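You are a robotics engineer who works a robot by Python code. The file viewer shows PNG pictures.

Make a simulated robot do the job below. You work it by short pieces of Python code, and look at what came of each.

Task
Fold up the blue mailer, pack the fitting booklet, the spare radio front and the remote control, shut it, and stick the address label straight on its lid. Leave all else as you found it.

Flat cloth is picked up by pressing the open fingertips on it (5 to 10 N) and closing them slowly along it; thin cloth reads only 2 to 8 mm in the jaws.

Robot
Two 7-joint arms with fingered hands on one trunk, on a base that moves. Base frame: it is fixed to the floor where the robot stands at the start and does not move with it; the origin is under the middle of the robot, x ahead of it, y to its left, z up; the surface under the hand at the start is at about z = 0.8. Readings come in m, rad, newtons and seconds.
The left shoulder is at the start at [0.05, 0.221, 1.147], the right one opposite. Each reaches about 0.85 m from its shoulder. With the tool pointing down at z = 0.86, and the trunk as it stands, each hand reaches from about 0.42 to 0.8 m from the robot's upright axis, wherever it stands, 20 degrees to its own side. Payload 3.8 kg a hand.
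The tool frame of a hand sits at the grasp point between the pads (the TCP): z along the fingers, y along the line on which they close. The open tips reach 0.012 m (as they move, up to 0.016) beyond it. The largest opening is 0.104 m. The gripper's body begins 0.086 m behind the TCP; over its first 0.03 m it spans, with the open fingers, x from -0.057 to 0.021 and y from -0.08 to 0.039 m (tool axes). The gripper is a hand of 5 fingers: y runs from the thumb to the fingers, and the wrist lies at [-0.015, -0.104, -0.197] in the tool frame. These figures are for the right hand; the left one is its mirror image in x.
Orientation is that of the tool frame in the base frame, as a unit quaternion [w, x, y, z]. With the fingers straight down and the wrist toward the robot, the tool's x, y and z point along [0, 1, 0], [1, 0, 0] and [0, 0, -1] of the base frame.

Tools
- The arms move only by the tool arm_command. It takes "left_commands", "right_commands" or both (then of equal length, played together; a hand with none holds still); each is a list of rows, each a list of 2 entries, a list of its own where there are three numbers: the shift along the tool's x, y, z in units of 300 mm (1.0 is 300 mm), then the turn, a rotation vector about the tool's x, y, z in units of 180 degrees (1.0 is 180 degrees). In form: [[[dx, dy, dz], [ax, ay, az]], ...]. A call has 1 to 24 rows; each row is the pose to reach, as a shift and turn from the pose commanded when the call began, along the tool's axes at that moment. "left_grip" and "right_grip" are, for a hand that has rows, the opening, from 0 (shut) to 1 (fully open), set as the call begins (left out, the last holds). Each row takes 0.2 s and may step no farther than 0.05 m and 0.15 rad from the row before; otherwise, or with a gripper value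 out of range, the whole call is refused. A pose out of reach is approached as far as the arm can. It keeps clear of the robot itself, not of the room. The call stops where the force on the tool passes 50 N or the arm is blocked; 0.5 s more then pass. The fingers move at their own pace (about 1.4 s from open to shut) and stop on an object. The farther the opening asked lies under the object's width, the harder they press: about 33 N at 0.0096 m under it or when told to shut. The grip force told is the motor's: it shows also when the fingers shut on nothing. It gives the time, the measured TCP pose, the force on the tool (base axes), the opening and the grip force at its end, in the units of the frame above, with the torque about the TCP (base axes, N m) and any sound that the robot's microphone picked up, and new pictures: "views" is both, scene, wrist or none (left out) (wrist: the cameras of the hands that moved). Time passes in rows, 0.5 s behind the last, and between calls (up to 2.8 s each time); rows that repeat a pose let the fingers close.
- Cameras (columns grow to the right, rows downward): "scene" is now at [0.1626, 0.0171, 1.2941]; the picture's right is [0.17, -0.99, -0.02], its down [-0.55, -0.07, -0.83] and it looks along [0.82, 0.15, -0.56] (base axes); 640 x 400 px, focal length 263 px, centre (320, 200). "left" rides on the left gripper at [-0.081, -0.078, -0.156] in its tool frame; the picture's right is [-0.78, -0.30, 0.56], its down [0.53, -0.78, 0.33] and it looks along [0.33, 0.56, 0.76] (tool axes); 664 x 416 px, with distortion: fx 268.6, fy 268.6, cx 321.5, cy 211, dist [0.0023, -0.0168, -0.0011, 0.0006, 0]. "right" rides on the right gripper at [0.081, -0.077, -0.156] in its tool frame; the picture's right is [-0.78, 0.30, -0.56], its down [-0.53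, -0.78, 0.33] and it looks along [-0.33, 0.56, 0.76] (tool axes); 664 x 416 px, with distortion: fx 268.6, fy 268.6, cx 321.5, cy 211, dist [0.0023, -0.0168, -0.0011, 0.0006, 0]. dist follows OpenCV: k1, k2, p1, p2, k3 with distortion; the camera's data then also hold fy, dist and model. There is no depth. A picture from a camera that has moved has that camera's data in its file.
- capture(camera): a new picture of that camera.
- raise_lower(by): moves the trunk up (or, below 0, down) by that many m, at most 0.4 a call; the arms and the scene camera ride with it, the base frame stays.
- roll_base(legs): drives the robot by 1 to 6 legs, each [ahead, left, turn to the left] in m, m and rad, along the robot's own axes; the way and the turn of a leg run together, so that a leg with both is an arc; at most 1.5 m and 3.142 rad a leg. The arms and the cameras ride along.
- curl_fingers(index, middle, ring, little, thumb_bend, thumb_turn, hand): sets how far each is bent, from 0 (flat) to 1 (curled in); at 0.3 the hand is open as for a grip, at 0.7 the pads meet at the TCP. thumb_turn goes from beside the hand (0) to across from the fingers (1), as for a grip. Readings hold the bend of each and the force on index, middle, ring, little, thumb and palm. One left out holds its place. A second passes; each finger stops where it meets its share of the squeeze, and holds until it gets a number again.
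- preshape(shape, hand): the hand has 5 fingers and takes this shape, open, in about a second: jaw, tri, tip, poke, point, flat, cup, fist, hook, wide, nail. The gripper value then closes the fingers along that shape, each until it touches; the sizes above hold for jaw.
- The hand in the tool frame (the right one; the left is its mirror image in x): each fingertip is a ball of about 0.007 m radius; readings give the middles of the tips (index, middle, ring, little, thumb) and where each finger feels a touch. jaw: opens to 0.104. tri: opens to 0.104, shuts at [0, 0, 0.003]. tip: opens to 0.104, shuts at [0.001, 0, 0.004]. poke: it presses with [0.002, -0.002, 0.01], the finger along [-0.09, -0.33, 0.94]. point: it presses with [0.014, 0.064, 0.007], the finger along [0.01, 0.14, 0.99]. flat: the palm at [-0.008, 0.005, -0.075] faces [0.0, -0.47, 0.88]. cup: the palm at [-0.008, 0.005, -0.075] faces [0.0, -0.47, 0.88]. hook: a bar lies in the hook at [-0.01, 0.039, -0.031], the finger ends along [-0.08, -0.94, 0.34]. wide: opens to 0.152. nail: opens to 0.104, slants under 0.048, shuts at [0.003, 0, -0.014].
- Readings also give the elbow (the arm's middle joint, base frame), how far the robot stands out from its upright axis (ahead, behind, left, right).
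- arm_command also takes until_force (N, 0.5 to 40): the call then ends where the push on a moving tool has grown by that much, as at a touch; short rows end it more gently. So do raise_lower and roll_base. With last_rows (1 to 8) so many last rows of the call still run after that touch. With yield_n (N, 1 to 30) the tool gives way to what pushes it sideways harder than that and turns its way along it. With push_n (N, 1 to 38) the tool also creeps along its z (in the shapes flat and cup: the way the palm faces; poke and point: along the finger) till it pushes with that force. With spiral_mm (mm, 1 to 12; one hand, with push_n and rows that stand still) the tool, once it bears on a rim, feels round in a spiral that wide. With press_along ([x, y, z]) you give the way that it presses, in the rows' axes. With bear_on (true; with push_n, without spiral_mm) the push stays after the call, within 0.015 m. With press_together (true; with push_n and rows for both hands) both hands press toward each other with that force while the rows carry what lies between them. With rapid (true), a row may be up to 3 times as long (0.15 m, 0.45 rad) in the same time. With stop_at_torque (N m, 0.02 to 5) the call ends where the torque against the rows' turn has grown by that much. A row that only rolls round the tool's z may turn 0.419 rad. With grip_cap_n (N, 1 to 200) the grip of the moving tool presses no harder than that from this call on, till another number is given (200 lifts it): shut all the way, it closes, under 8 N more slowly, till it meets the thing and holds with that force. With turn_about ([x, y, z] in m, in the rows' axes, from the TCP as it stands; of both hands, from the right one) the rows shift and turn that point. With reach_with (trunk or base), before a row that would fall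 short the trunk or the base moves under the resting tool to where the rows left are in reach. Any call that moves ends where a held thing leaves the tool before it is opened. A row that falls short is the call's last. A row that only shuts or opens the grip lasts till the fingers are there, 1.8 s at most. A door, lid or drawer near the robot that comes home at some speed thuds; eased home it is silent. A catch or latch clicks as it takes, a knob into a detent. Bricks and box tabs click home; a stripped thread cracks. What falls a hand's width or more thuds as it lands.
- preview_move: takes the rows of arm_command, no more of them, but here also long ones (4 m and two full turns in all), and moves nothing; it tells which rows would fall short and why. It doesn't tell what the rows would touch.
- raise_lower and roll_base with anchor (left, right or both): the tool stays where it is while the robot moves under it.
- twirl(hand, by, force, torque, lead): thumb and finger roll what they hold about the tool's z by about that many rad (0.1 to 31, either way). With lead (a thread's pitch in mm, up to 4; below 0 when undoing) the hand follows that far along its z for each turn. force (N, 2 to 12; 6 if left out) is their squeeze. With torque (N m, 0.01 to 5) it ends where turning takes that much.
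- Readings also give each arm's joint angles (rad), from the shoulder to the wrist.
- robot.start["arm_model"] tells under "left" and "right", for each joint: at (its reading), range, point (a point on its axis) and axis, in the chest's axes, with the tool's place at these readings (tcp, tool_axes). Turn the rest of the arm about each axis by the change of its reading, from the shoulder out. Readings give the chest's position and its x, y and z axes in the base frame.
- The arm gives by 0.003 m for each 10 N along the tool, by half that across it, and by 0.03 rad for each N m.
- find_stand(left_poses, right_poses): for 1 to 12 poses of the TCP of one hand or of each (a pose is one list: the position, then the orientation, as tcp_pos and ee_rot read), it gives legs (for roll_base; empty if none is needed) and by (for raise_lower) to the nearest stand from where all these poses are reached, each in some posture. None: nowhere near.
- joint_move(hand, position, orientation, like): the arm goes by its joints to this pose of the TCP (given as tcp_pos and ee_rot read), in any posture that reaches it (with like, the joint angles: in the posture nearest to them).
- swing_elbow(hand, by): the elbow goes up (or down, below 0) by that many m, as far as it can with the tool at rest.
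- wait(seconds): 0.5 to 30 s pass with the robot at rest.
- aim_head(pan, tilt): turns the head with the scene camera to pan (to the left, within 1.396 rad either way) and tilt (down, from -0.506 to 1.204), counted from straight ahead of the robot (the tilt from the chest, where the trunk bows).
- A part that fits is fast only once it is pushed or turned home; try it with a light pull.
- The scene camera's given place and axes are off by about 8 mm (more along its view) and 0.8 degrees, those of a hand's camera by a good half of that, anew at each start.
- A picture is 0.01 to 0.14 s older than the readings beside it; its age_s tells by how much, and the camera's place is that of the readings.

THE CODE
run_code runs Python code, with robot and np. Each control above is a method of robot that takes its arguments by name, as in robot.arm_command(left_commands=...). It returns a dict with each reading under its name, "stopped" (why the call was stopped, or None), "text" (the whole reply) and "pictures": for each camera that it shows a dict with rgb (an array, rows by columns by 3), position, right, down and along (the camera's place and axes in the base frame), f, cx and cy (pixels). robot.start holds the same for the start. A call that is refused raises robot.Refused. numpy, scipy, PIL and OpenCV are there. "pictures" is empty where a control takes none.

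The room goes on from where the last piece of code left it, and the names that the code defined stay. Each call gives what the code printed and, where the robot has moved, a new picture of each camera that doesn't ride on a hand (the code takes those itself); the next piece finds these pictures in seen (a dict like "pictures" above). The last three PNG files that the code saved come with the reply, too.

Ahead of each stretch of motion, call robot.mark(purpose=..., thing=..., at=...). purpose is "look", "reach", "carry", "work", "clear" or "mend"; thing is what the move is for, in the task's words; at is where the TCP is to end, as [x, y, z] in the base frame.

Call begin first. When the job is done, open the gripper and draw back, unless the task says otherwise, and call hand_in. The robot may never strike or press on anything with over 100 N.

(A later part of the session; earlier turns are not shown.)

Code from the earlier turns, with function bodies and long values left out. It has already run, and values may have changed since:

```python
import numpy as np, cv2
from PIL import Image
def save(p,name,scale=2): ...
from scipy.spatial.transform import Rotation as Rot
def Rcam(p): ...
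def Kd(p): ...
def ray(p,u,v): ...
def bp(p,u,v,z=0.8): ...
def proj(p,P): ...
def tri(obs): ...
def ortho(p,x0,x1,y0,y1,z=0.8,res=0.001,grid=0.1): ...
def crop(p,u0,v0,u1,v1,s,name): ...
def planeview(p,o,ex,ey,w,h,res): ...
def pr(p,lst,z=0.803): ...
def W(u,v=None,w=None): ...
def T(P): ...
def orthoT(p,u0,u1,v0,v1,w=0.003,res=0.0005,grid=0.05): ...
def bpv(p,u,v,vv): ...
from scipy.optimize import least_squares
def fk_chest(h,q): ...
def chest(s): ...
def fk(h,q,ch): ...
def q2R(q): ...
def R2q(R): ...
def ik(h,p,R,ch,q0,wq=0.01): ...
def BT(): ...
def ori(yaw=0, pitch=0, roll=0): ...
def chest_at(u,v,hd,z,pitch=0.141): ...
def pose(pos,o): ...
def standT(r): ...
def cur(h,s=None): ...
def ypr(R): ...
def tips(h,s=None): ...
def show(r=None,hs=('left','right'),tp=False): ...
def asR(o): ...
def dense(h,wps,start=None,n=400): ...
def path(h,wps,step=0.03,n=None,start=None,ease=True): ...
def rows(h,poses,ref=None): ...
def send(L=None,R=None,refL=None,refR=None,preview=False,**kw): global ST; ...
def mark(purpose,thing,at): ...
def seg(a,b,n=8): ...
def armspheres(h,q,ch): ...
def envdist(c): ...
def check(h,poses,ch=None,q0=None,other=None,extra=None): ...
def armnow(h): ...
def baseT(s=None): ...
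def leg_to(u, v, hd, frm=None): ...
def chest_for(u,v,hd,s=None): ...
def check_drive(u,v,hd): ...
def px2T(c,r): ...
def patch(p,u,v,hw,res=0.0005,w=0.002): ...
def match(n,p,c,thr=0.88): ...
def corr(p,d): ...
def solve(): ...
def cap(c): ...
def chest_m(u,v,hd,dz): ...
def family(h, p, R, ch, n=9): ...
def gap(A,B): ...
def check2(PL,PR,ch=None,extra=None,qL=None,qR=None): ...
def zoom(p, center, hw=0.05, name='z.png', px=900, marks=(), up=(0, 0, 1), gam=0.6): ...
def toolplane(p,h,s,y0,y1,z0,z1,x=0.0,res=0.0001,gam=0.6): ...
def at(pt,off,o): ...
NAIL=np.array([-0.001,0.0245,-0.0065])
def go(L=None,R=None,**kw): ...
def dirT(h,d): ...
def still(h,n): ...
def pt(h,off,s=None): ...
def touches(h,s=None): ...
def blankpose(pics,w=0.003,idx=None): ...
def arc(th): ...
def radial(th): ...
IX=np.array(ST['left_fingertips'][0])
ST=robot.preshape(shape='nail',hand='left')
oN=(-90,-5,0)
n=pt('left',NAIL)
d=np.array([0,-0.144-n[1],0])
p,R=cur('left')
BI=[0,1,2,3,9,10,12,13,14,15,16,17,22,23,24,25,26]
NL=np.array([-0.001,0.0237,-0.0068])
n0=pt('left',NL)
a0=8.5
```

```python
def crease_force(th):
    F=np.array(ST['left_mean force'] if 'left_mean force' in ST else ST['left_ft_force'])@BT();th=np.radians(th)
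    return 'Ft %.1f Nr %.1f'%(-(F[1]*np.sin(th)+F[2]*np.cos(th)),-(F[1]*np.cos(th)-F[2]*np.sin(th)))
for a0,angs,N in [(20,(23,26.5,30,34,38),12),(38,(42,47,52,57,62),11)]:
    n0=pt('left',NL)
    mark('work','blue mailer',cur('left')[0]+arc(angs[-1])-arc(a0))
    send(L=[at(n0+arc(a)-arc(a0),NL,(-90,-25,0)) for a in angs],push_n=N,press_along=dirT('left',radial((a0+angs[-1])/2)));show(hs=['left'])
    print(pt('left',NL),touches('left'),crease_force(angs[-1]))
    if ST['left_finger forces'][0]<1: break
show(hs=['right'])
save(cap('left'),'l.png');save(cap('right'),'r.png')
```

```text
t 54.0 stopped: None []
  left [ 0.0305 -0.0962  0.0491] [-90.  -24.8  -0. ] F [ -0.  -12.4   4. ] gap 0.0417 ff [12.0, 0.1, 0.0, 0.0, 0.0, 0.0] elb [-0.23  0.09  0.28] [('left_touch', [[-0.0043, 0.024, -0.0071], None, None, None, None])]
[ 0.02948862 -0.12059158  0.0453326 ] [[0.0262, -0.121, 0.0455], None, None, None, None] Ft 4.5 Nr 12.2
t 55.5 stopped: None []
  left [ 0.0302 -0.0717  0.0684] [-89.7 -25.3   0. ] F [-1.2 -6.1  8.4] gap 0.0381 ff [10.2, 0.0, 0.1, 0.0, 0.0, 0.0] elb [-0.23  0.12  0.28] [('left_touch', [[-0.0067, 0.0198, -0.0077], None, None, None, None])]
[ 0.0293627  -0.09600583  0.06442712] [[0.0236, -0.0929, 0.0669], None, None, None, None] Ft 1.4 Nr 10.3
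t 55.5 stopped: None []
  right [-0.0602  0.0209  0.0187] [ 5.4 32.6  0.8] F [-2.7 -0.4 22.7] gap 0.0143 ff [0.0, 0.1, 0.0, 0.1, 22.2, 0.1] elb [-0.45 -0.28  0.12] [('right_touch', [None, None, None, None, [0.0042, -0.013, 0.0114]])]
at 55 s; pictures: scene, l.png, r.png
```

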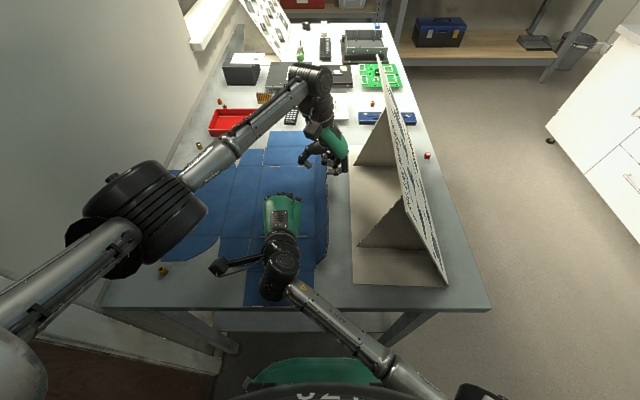

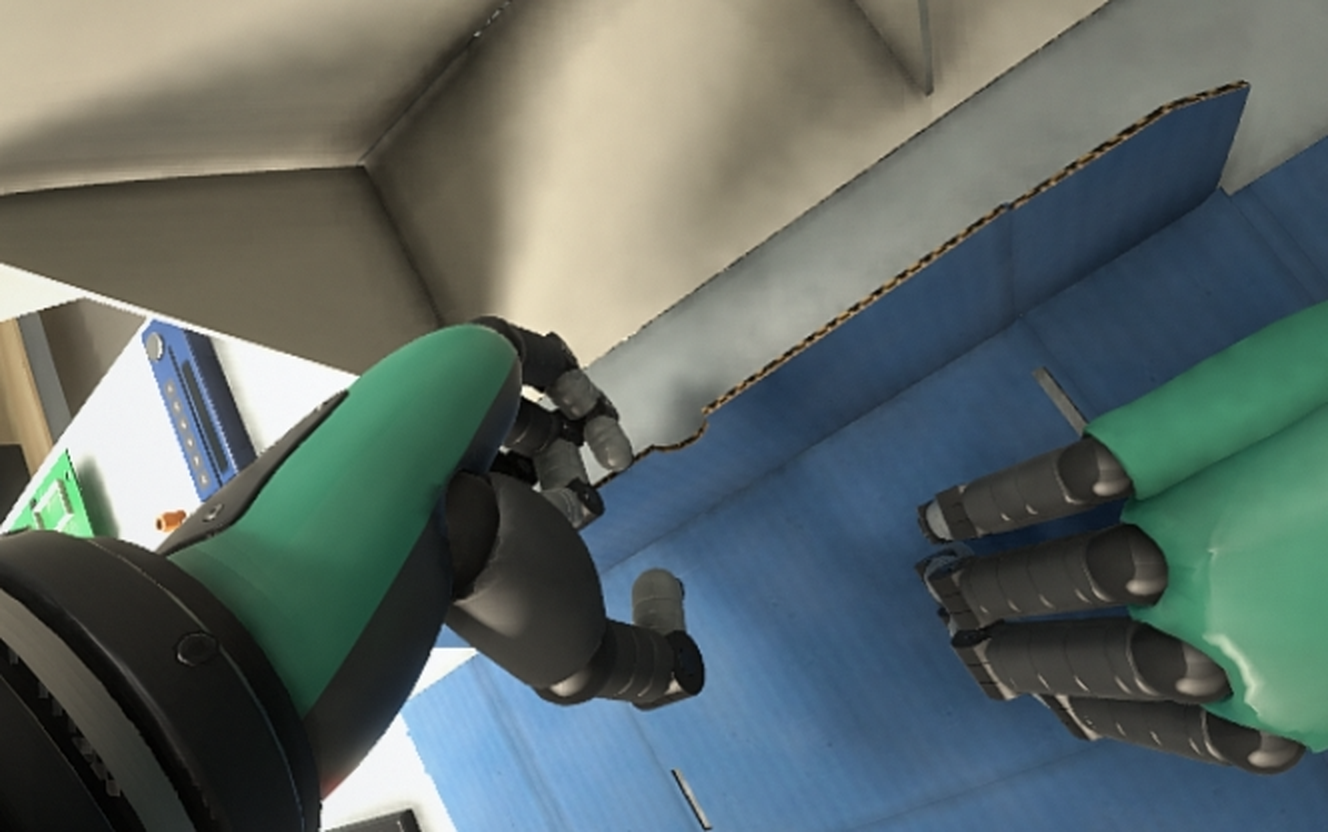

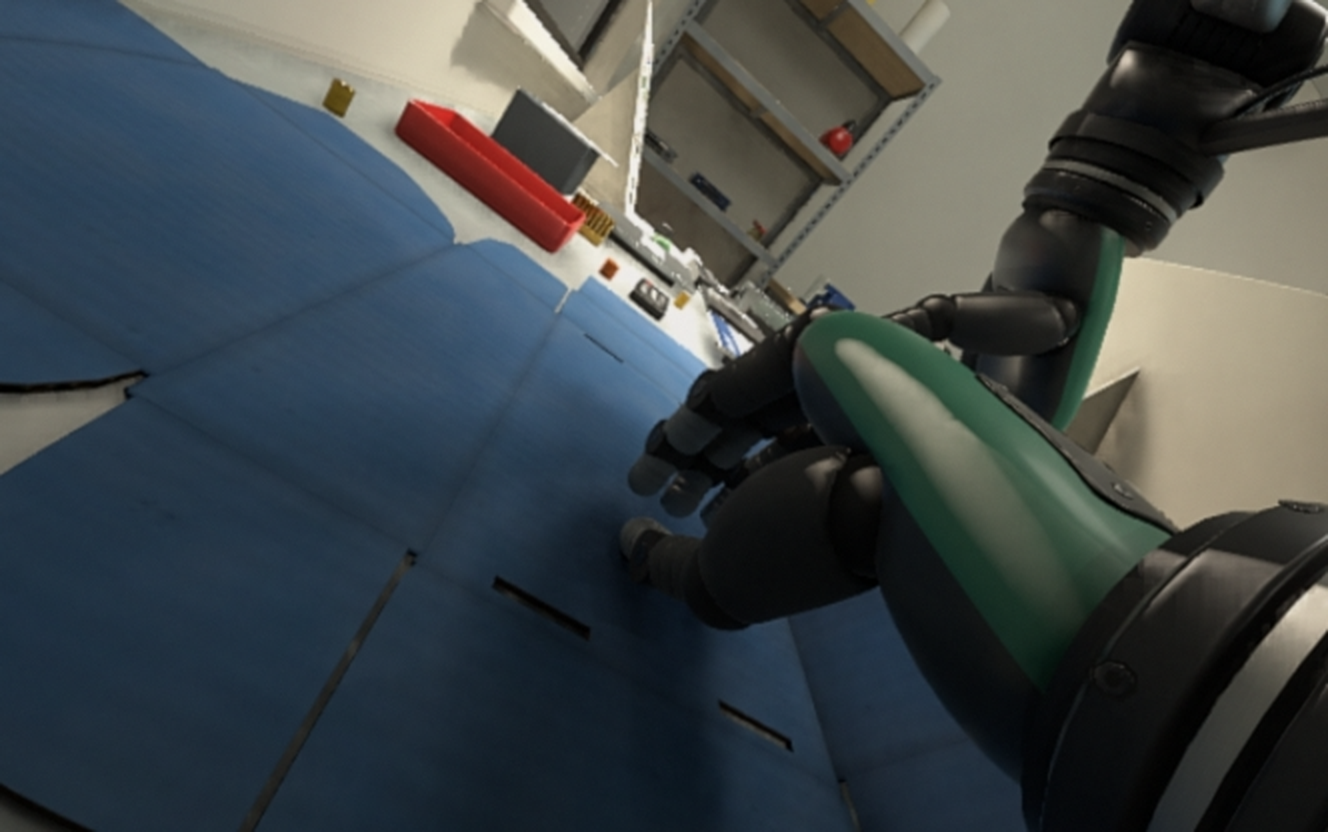

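```python
for a0,angs,N in [(68,(73,78,83,88),7),(88,(93,98,103,108,108,108),6)]:
    n0=pt('left',NL)
    mark('work','blue mailer',cur('left')[0]+arc(angs[-1])-arc(a0))
    send(L=[at(n0+arc(a)-arc(a0),NL,(-90,-25+(a-68)*0.3,0)) for a in angs],push_n=N,press_along=dirT('left',radial((a0+angs[-1])/2)));show(hs=['left'])
    print(pt('left',NL),touches('left'),crease_force(angs[-1]))
    if ST['left_finger forces'][0]<1: break
show(hs=['right'])
save(cap('left'),'l.png')
```

```text
t 56.8 stopped: None []
  left [ 0.0304 -0.0435  0.0684] [-89.7 -19.4  -0.2] F [-0.9 -0.5 -0.3] gap 0.041 ff [0.0, 0.1, 0.0, 0.1, 0.0, 0.1] elb [-0.24  0.15  0.27] []
[ 0.02948795 -0.06810774  0.06694499] [] Ft 0.5 Nr -0.3
t 56.8 stopped: None []
  right [-0.0598  0.0209  0.0187] [ 5.6 32.6  0.8] F [-4.1 -0.1 24.6] gap 0.0121 ff [0.0, 0.1, 0.1, 0.0, 24.8, 0.1] elb [-0.45 -0.28  0.12] [('right_touch', [None, None, None, None, [0.0033, -0.0129, 0.0117]])]
at 57 s; pictures: scene, l.png
```

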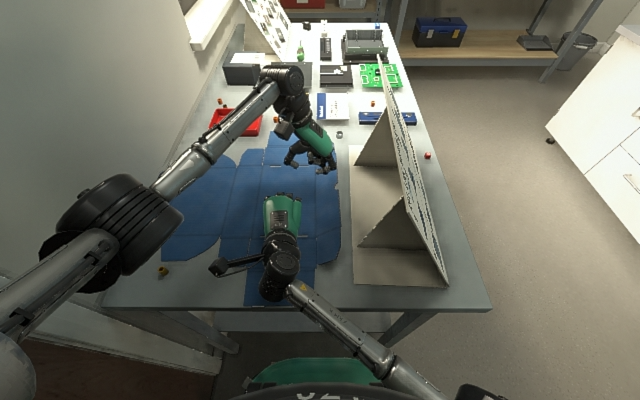

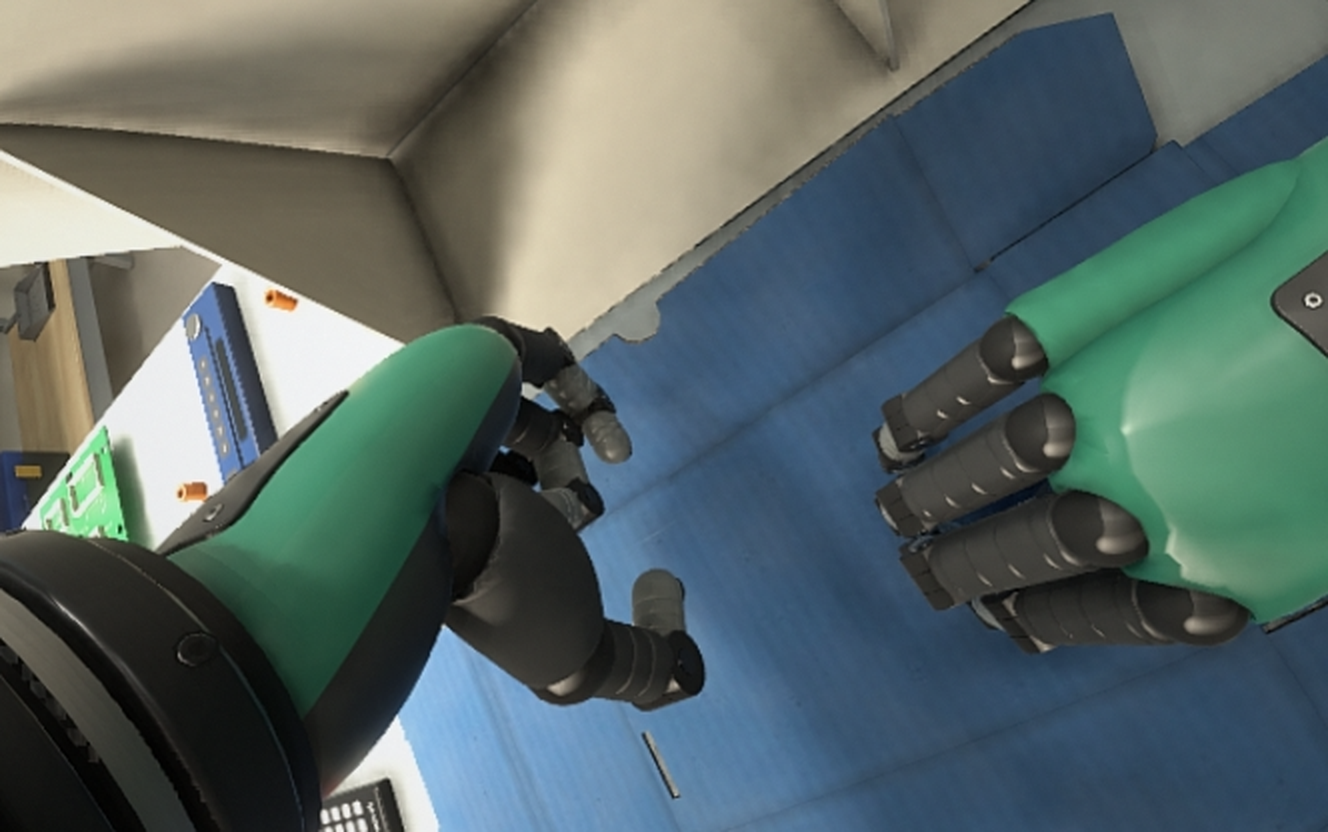

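```python
# box model: x along the long side, y toward the lid, z up; angles in degrees
B=dict(u=0.003,v=0.006,yaw=0.6,front=35,back=0,lid=0,tuck=0,eFN=0,eFF=0,eBN=0,eBF=0,sN=0,s1N=0,s2N=0,sF=0,s1F=0,s2F=0,wN=0,wF=0)
def hinge(pt_,ax,deg):
    M=np.eye(4);R=Rot.from_rotvec(np.array(ax,float)*np.radians(deg)).as_matrix();M[:3,:3]=R;p=np.array(pt_,float);M[:3,3]=p-R@p;return M
def frames(B):
    M=hinge((0,0,0),(0,0,1),B['yaw']);M[:3,3]=[B['u'],B['v'],0.0015];F={'base':M}
    F['front']=M@hinge((0,-0.075,0),(-1,0,0),B['front']);F['back']=M@hinge((0,0.075,0),(1,0,0),B['back'])
    F['lid']=F['back']@hinge((0,0.1435,0),(1,0,0),B['lid']);F['tuck']=F['lid']@hinge((0,0.2885,0),(1,0,0),B['tuck'])
    for s,n in ((-1,'N'),(1,'F')):
        ax=(0,-s,0)
        F['eF'+n]=F['front']@hinge((s*0.1145,0,0),ax,B['eF'+n]);F['eB'+n]=F['back']@hinge((s*0.1145,0,0),ax,B['eB'+n])
        F['s'+n]=M@hinge((s*0.117,0,0),ax,B['s'+n]);F['s1'+n]=F['s'+n]@hinge((s*0.188,0,0),ax,B['s1'+n]);F['s2'+n]=F['s1'+n]@hinge((s*0.194,0,0),ax,B['s2'+n])
        F['w'+n]=F['lid']@hinge((s*0.1068,0,0),ax,B['w'+n])
    return F
def rect(a,y0,y1): return [(-a,y0),(a,y0),(a,y1),(-a,y1)]
POLY={'base':rect(0.117,-0.075,0.075),'front':[(-0.1145,-0.075),(0.1145,-0.075),(0.1145,-0.1445),(0.011,-0.1445),(0.007,-0.1365),(0,-0.134),(-0.007,-0.1365),(-0.011,-0.1445),(-0.1145,-0.1445)],'back':rect(0.1145,0.075,0.1435),'lid':rect(0.1068,0.1435,0.2885),
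 'tuck':[(-0.103,0.2885),(0.103,0.2885),(0.103,0.338),(0.098,0.349),(0.088,0.3535),(-0.088,0.3535),(-0.098,0.349),(-0.103,0.338)]}
for s,n in ((-1,'N'),(1,'F')):
    for t,m in ((-1,'F'),(1,'B')): POLY['e'+m+n]=[(s*0.1145,t*0.078),(s*0.185,t*0.078),(s*0.185,t*0.127),(s*0.16,t*0.139),(s*0.1145,t*0.1425)]
    POLY['s'+n]=[(s*0.117,-0.075),(s*0.188,-0.075),(s*0.188,0.075),(s*0.117,0.075)]
    POLY['s1'+n]=[(s*0.188,-0.0715),(s*0.194,-0.0715),(s*0.194,0.0715),(s*0.188,0.0715)]
    POLY['s2'+n]=[(s*0.194,-0.0715),(s*0.264,-0.068),(s*0.264,0.068),(s*0.194,0.0715)]
    POLY['w'+n]=[(s*0.1068,0.147),(s*0.135,0.158),(s*0.155,0.18),(s*0.168,0.208),(s*0.168,0.261),(s*0.1068,0.28)]
def bpt(panel,x,y,z=0,b=None): return (frames(b or B)[panel]@np.array([x,y,z,1.]))[:3]
def outlines(b=None,only=None):
    F=frames(b or B);return {k:np.array([(F[k]@np.array([x,y,0,1.]))[:3] for x,y in v+[v[0]]]) for k,v in POLY.items() if only is None or k in only}
def overlay(p,name,b=None,only=None,s=2,box=None,gam=0.7):
    im=cv2.resize(p['rgb'],None,fx=s,fy=s,interpolation=cv2.INTER_CUBIC);im=(255*(im/255.)**gam).astype(np.uint8)
    for k,o in outlines(b,only).items():
        pts=np.concatenate([seg(o[i],o[i+1],10) for i in range(len(o)-1)])
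        uv=(proj(p,np.array([W(q) for q in pts]))+0.5)*s-0.5
        for i in range(len(uv)-1):
            if uv[i].min()>-1000 and uv[i+1].min()>-1000: cv2.line(im,tuple(int(a*16) for a in uv[i]),tuple(int(a*16) for a in uv[i+1]),(255,80,40),1,cv2.LINE_AA,4)
    if box: im=im[box[1]*s:box[3]*s,box[0]*s:box[2]*s]
    if name: Image.fromarray(im).save(name)
    return im
def fit(keys,obs,s=2):
    # obs: (picture, panel, x, y, column, row) with pixels in an s-times enlarged picture
    def f(x):
        b=dict(B);b.update(zip(keys,x));return np.concatenate([proj(p,W(bpt(k,a,c,0,b)))[0]-((np.array([uu,vv])+0.5)/s-0.5) for p,k,a,c,uu,vv in obs])
    r=least_squares(f,[B[k] for k in keys],x_scale=[0.001 if k in 'uv' else 1 for k in keys]);B.update(zip(keys,map(float,r.x)));print({k:round(B[k],4) for k in keys},r.fun.round(1))
Lc=cap('left')
fit(['u','v','yaw','front'],[(Lc,'eFN',-0.185,-0.127,1113,14),(Lc,'eFN',-0.16,-0.139,1020,31),(Lc,'front',-0.1145,-0.1445,892,114),(Lc,'front',-0.011,-0.1445,660,301),(Lc,'base',-0.1155,-0.076,978,268),(Lc,'base',0.1125,-0.024,676,796),(Lc,'base',0.1125,-0.054,646,734),(Lc,'sN',-0.188,-0.075,1172,142)])
overlay(Lc,'l.png');overlay(cap('scene'),'s.png',s=4,box=(130,110,420,320));
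```

```text
{'u': -0.0219, 'v': 0.0361, 'yaw': 13.0099, 'front': 38.8744} [-11.2  -2.7  -4.6   6.3   1.1  16.4  14.6  34.8  13.8   5.    7.4 -31.
   1.8 -27.9  -0.5 -10. ]
at 57 s; pictures: l.png, s.png
```

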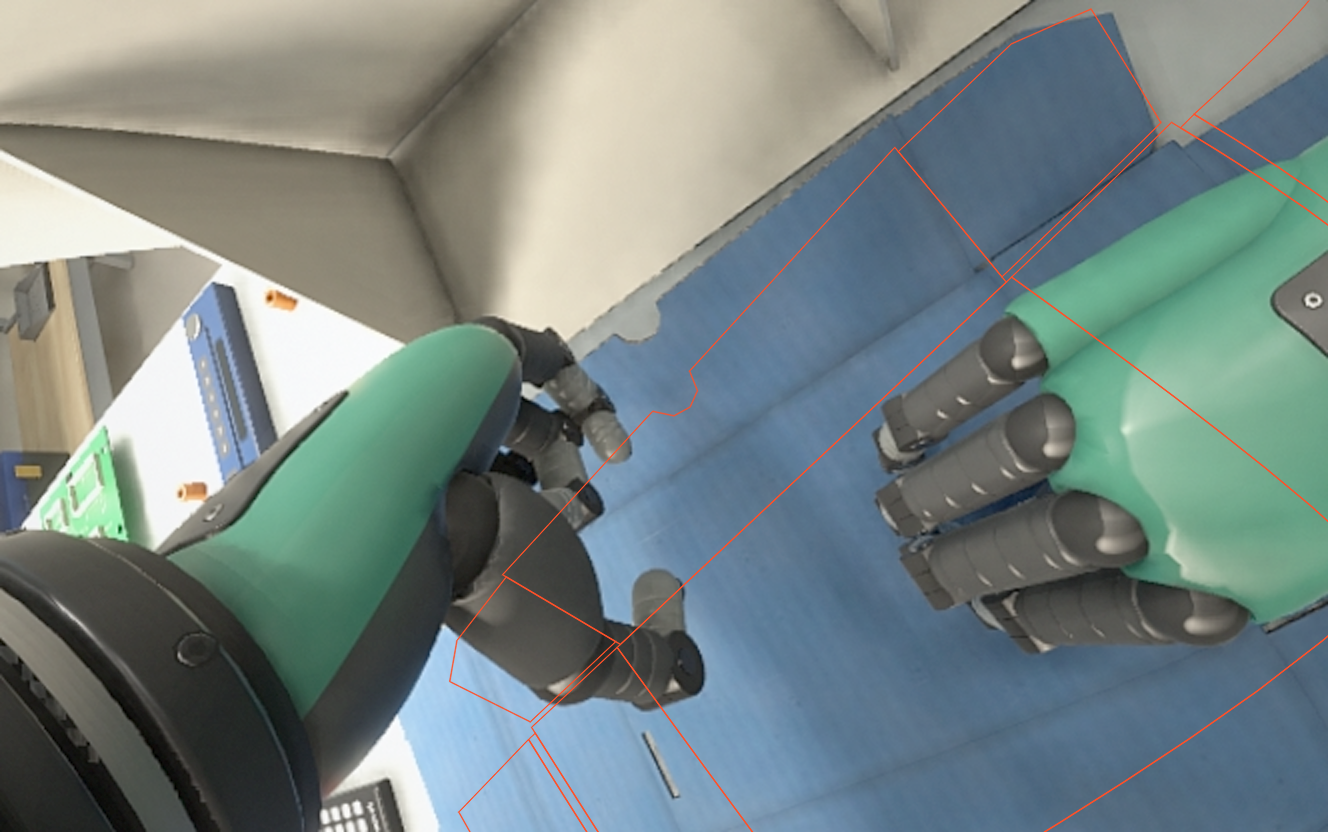

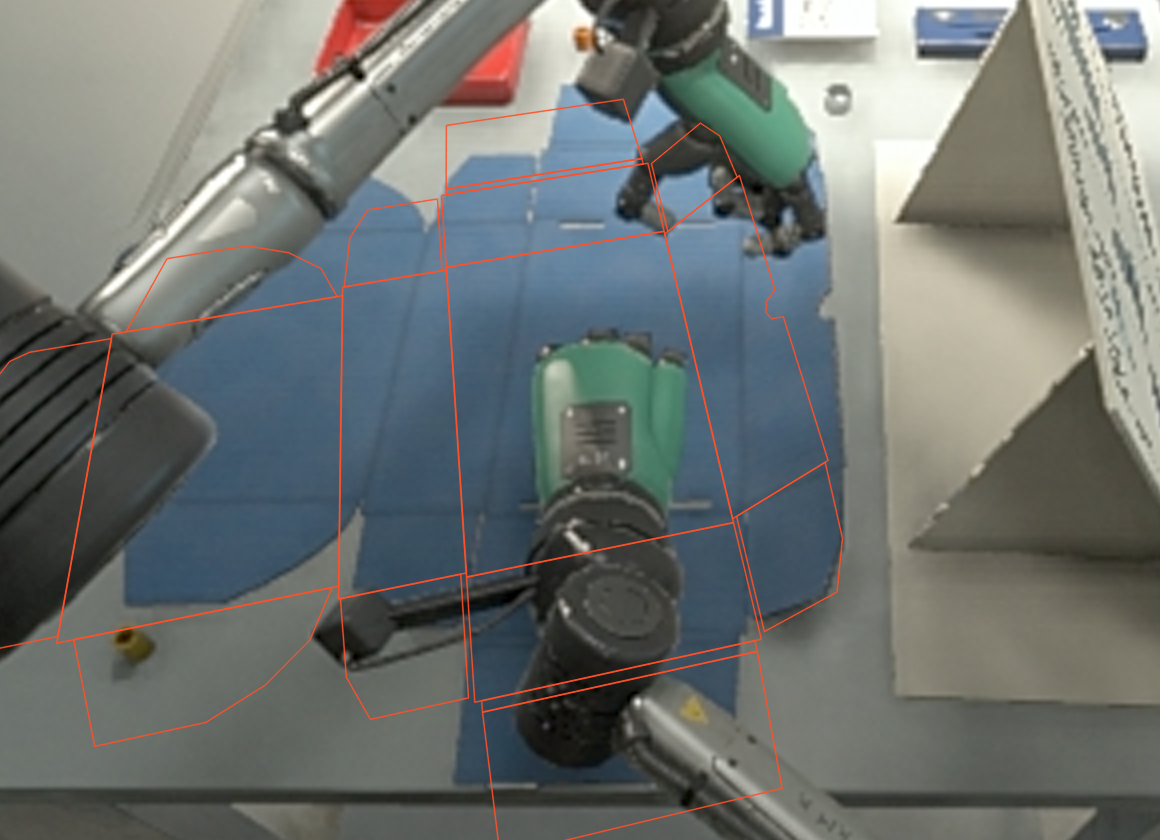

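```python
B.update(u=0.003,v=0.006,yaw=0.6)
fit(['u','v','yaw','front'],[(Lc,'eFN',-0.185,-0.127,1113,14),(Lc,'eFN',-0.16,-0.139,1020,31),(Lc,'front',-0.1145,-0.1445,892,114),(Lc,'front',-0.011,-0.1445,660,301),(Lc,'base',-0.1155,-0.076,978,268),(Lc,'base',0.1125,0.054,676,796),(Lc,'base',0.1125,0.024,646,734),(Lc,'sN',-0.188,-0.075,1172,142)])
overlay(cap('scene'),'s.png',s=4,box=(130,110,420,320));
```

```text
{'u': 0.0027, 'v': 0.005, 'yaw': 0.6844, 'front': 36.2769} [-1.  -1.7  1.6  0.1 -1.3  0.4 -1.5 -0.9 -0.1  1.   0.4  0.6 -0.  -0.2
  1.2  0.7]
at 57 s; pictures: s.png
```

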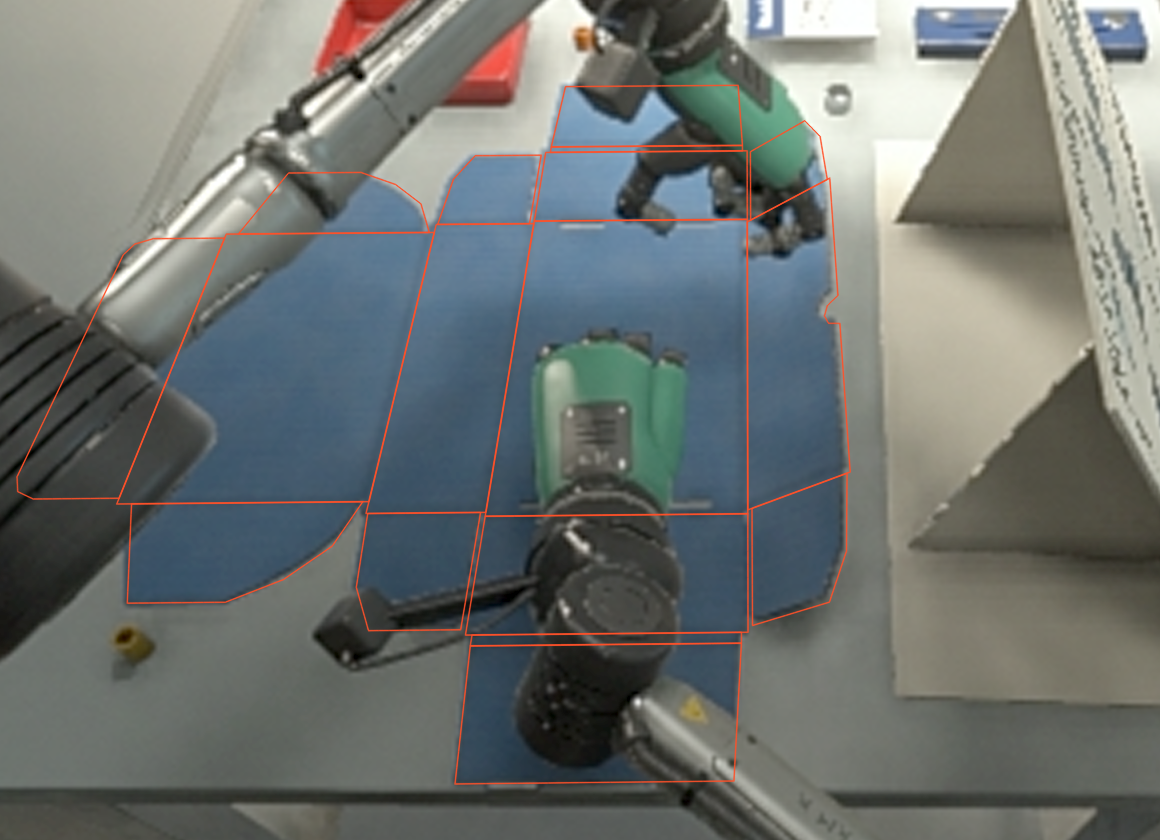

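```python
thc=np.array([0.0035,-0.0135,0.0115])
c0=pt('right',thc)
PR=[at(c0,thc,(5-2*i/5,32.5,-25*i/5)) for i in range(1,6)]
check('right',PR);print('little',PR[-1][0]+PR[-1][1]@np.array(ST['right_fingertips'][3]),'index',PR[-1][0]+PR[-1][1]@np.array(ST['right_fingertips'][0]))
def wallpt(panel,key,ang,x,y,off):
    b=dict(B);b[key]=ang;return bpt(panel,x,y,off,b)
oF=(-90,-22,0)
PL1=path('left',[at((0.032,-0.12,0.075),IX,oF),at((0.032,-0.146,0.055),IX,oF),at((0.032,-0.146,0.033),IX,oF)],n=6)
PL2=[at((0.032,-0.13,0.035),IX,oF)]+[at(wallpt('front','front',a,0.03,-0.131,-0.008),IX,oF) for a in range(50,131,10)]
check2(PL1+PL2,PR)
print(tips('left')[0],pt('left',IX))
```

```text
right ikerr 0.000 {'table': (0.041, 'cam', 4)} q [ 0.25 -0.18 -1.01  1.39 -1.14 -1.18  0.9 ]
little [-0.05264706 -0.0024155   0.05309445] index [-0.04817788  0.0362818   0.01881202]
left ikerr 0.000 {} q [ 1.09  0.21 -0.81  0.98  1.   -1.57 -1.07]
right ikerr 0.000 {'table': (0.041, 'cam', 4)} q [ 0.25 -0.18 -1.01  1.39 -1.14 -1.18  0.9 ]
arms gap (0.038, 'elbow', 'wrist', 5)
[ 0.02883458 -0.07472588  0.07097902] [ 0.01660396 -0.1039927   0.04737657]
at 57 s; pictures: none, as the robot has not moved
```

```python
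mark('reach','blue mailer',PL1[-1][0])
ST=robot.preshape(shape='point',hand='left')
PL1=path('left',[at((0.03,-0.118,0.062),IX,oF),at((0.032,-0.146,0.052),IX,oF),at((0.032,-0.147,0.033),IX,oF)],n=5)
go(L=PL1);print(tips('left')[0])
c0=pt('right',thc);PR=[at(c0,thc,(5-2*i/5,32.5,-25*i/5)) for i in range(1,6)]
mark('work','blue mailer',PR[-1][0])
go(R=PR,push_n=20,bear_on=True,press_along=dirT('right',(0,0,-1)));show(hs=['right'],tp=True)
mark('work','blue mailer',PL2[-1][0])
go(L=PL2+[PL2[-1]]*2);show();print(tips('left')[0],touches('left'),touches('right'),crease_force(130))
save(cap('left'),'l.png')
```

```text
[ 0.03243998 -0.14562972  0.03367792]
t 61.6 stopped: None []
  right [-0.0597  0.0316  0.0187] [  2.9  32.4 -25.6] F [-0.8  5.5 20.8] gap 0.0116 ff [0.0, 0.0, 0.1, 0.0, 20.2, 0.0] elb [-0.42 -0.23  0.13] [('right_touch', [None, None, None, None, [-0.0009, -0.0143, 0.0121]])]
   tips [[-0.0475, 0.0395, 0.0188], [-0.047, 0.0234, 0.0262], [-0.0477, 0.0107, 0.0361], [-0.0521, 0.0011, 0.0535], [-0.0678, 0.025, 0.0135]] bend [0.67, 0.66, 0.66, 0.66, 0.66, 1.0]
t 64.2 stopped: None []
  left [0.0462 0.0176 0.0746] [-90.1 -21.5   0. ] F [-1.2 -4.6  0.8] gap 0.0002 ff [4.5, 0.0, 0.0, 0.0, 0.0, 0.0] elb [-0.23  0.19  0.29] [('left_mean force', [-3.19, -2.88, 1.72]), ('left_touch', [[-0.014, 0.0601, 0.0032], None, None, None, None])]
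  right [-0.0587  0.0295  0.0187] [  2.6  32.5 -25.5] F [-1.8  2.4 22.3] gap 0.0105 ff [0.1, 0.1, 0.0, 0.0, 22.3, 0.0] elb [-0.42 -0.23  0.13] [('right_mean force', [-0.03, 3.22, 22.21]), ('right_touch', [None, None, None, None, [0.0015, -0.0142, 0.0124]])]
[ 0.0321865  -0.03976324  0.05259366] [[0.0321, -0.0371, 0.0496], None, None, None, None] [None, None, None, None, [-0.0637, 0.0228, 0.0017]] Ft 4.3 Nr -1.3
at 64 s; pictures: scene, l.png
```

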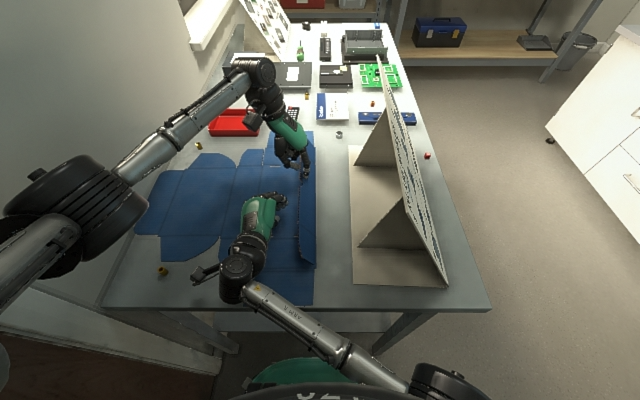

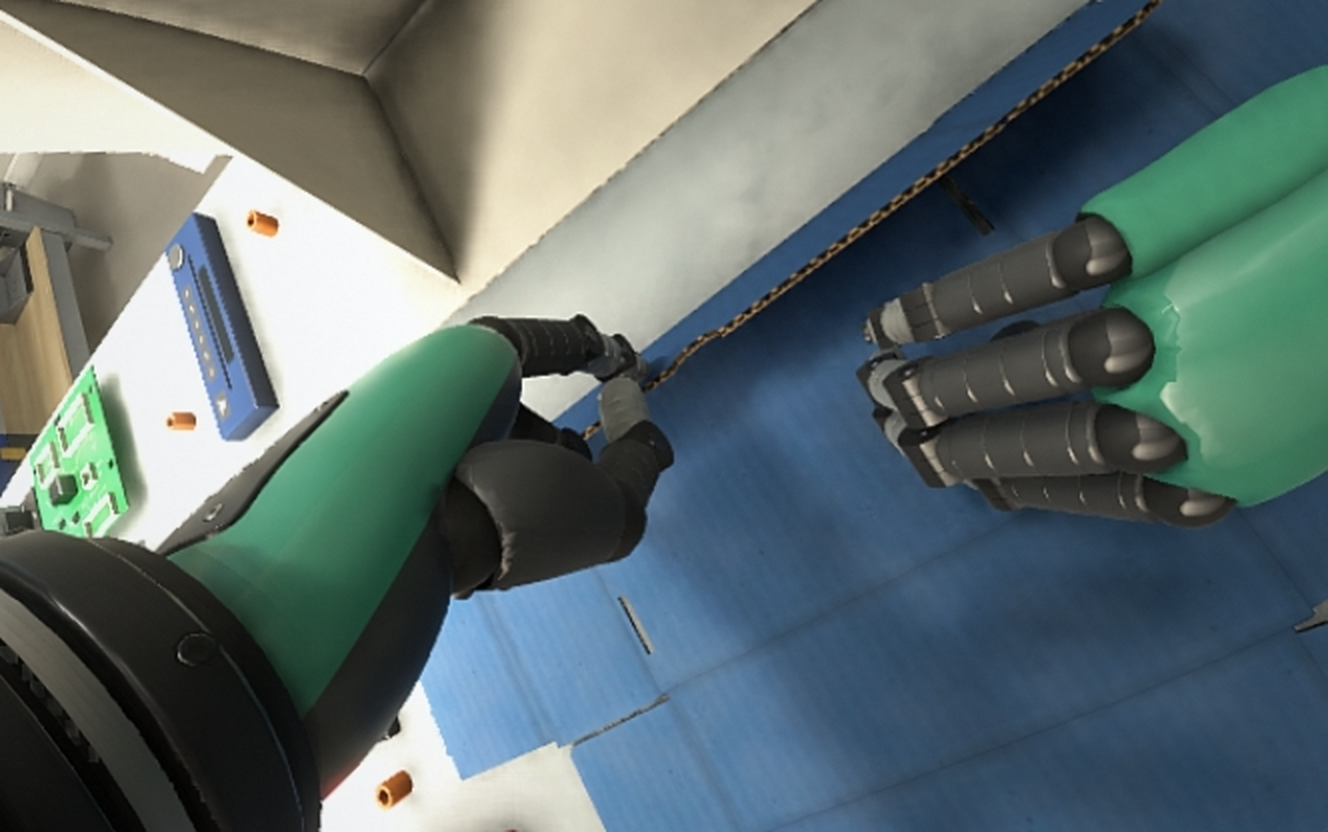

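```python
PLb=[at(wallpt('front','front',a,0.03,-0.131,-0.008),IX,oF) for a in (120,106,92,80,70)]
mark('clear','blue mailer',PLb[-1][0])
go(L=PLb);show(hs=['left']);print(tips('left')[0],touches('left'))
Lc=cap('left');B['front']=88;overlay(Lc,'l.png',only=['front','eFN','base']);
```

```text
t 65.8 stopped: None []
  left [ 0.0502 -0.0346  0.0727] [-90.3 -22.3   0. ] F [ 0.8  0.2 -0.5] gap 0.0961 ff [0.0, 0.1, 0.0, 0.0, 0.1, 0.0] elb [-0.22  0.15  0.3 ] []
[ 0.03696714 -0.09127239  0.0489286 ] []
at 66 s; pictures: scene, l.png
```

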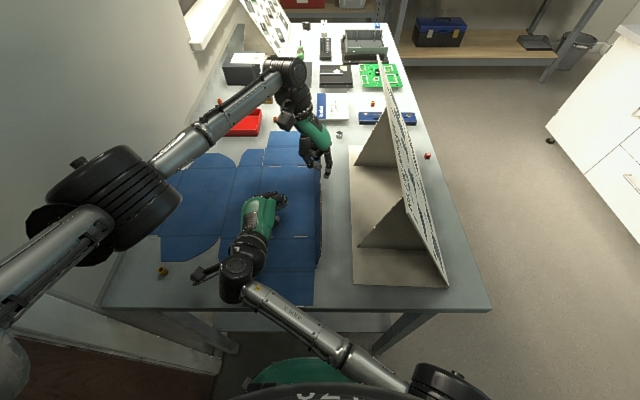

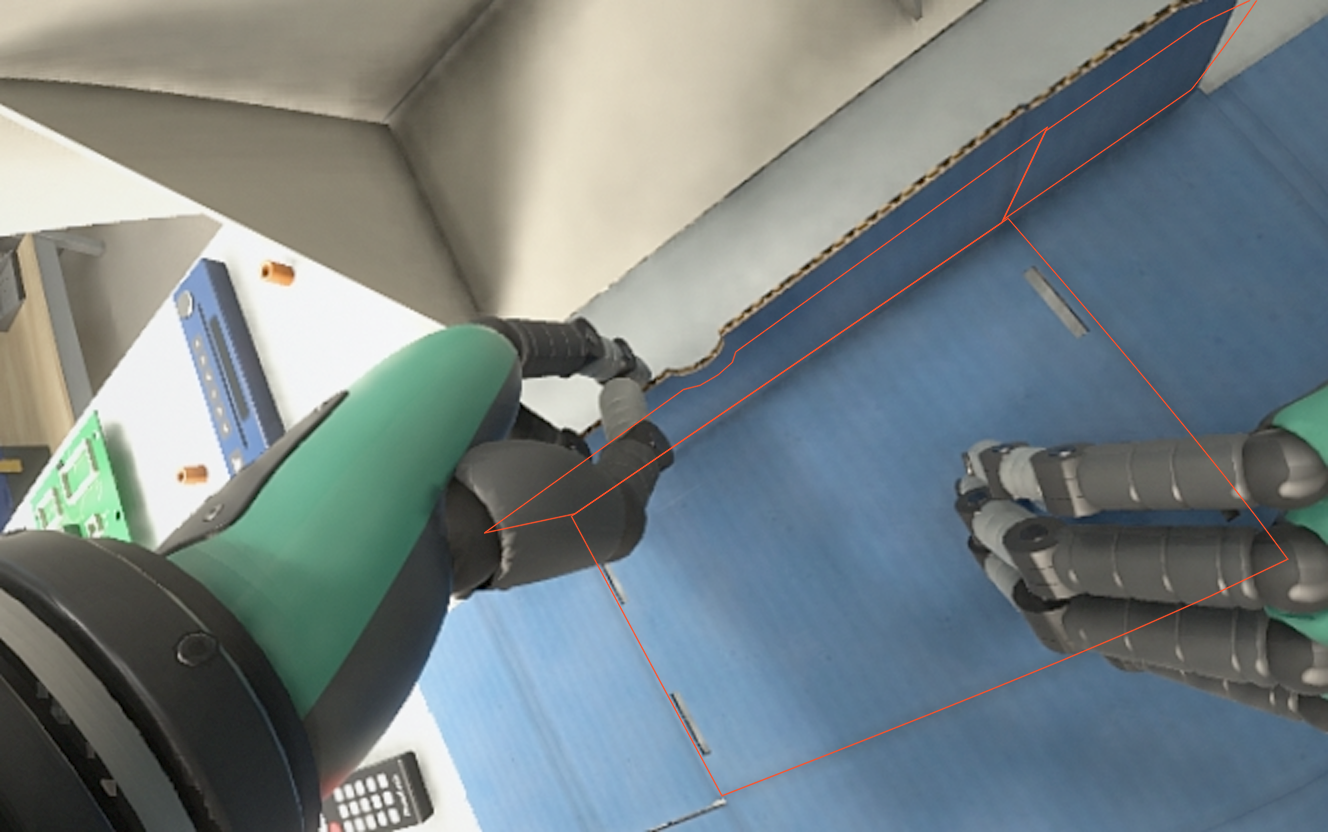

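```python
fit(['u','v','yaw','front'],[(Lc,'front',-0.1145,-0.1445,1024,108),(Lc,'front',-0.011,-0.1445,721,332),(Lc,'front',0.011,-0.1445,662,374),(Lc,'base',-0.1155,-0.076,1004,218),(Lc,'base',0.1125,0.054,707,754),(Lc,'base',0.1125,0.024,675,694),(Lc,'base',-0.1125,-0.054,1029,270),(Lc,'base',-0.1125,-0.024,1086,334)])
PL2=[at(wallpt('front','front',a,0.03,-0.131,-0.008),IX,oF) for a in (80,92,104,116,126,134,138)]
mark('work','blue mailer',PL2[-1][0])
go(L=PL2+[PL2[-1]]*2);print(tips('left')[0],touches('left'),crease_force(134))
PLb=[at(wallpt('front','front',a,0.03,-0.131,-0.008),IX,oF) for a in (126,110,94,80)]+path('left',[at((0.03,-0.085,0.085),IX,oF),at((0.03,-0.06,0.12),IX,oF)],n=3,start=at(wallpt('front','front',80,0.03,-0.131,-0.008),IX,oF))
mark('clear','blue mailer',PLb[-1][0])
go(L=PLb);show()
Lc=cap('left');B['front']=87;overlay(Lc,'l.png',only=['front','eFN','base']);
```

```text
{'u': 0.0033, 'v': 0.0064, 'yaw': 0.9189, 'front': 79.893} [-1.4  0.2 -0.3  0.7  3.9 -1.3 -1.3  1.9  0.1 -0.6 -0.3 -0.4  1.2  0.1
 -0.5 -0.6]
[ 0.03367452 -0.03575207  0.04792954] [[0.0341, -0.0328, 0.0457], None, None, None, None] Ft 4.7 Nr -2.0
t 70.3 stopped: None []
  left [0.0435 0.0015 0.1423] [-90.4 -22.7  -0.1] F [ 0.3 -0.9  0. ] gap 0.0001 ff [0.1, 0.0, 0.1, 0.0, 0.1, 0.0] elb [-0.22  0.19  0.31] []
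  right [-0.0595  0.0301  0.02  ] [  2.7  32.5 -25.7] F [-1.4  3.  22. ] gap 0.0103 ff [0.1, 0.1, 0.1, 0.1, 21.8, 0.1] elb [-0.43 -0.23  0.13] [('right_touch', [None, None, None, None, [0.001, -0.0145, 0.0121]])]
at 70 s; pictures: scene, l.png
```

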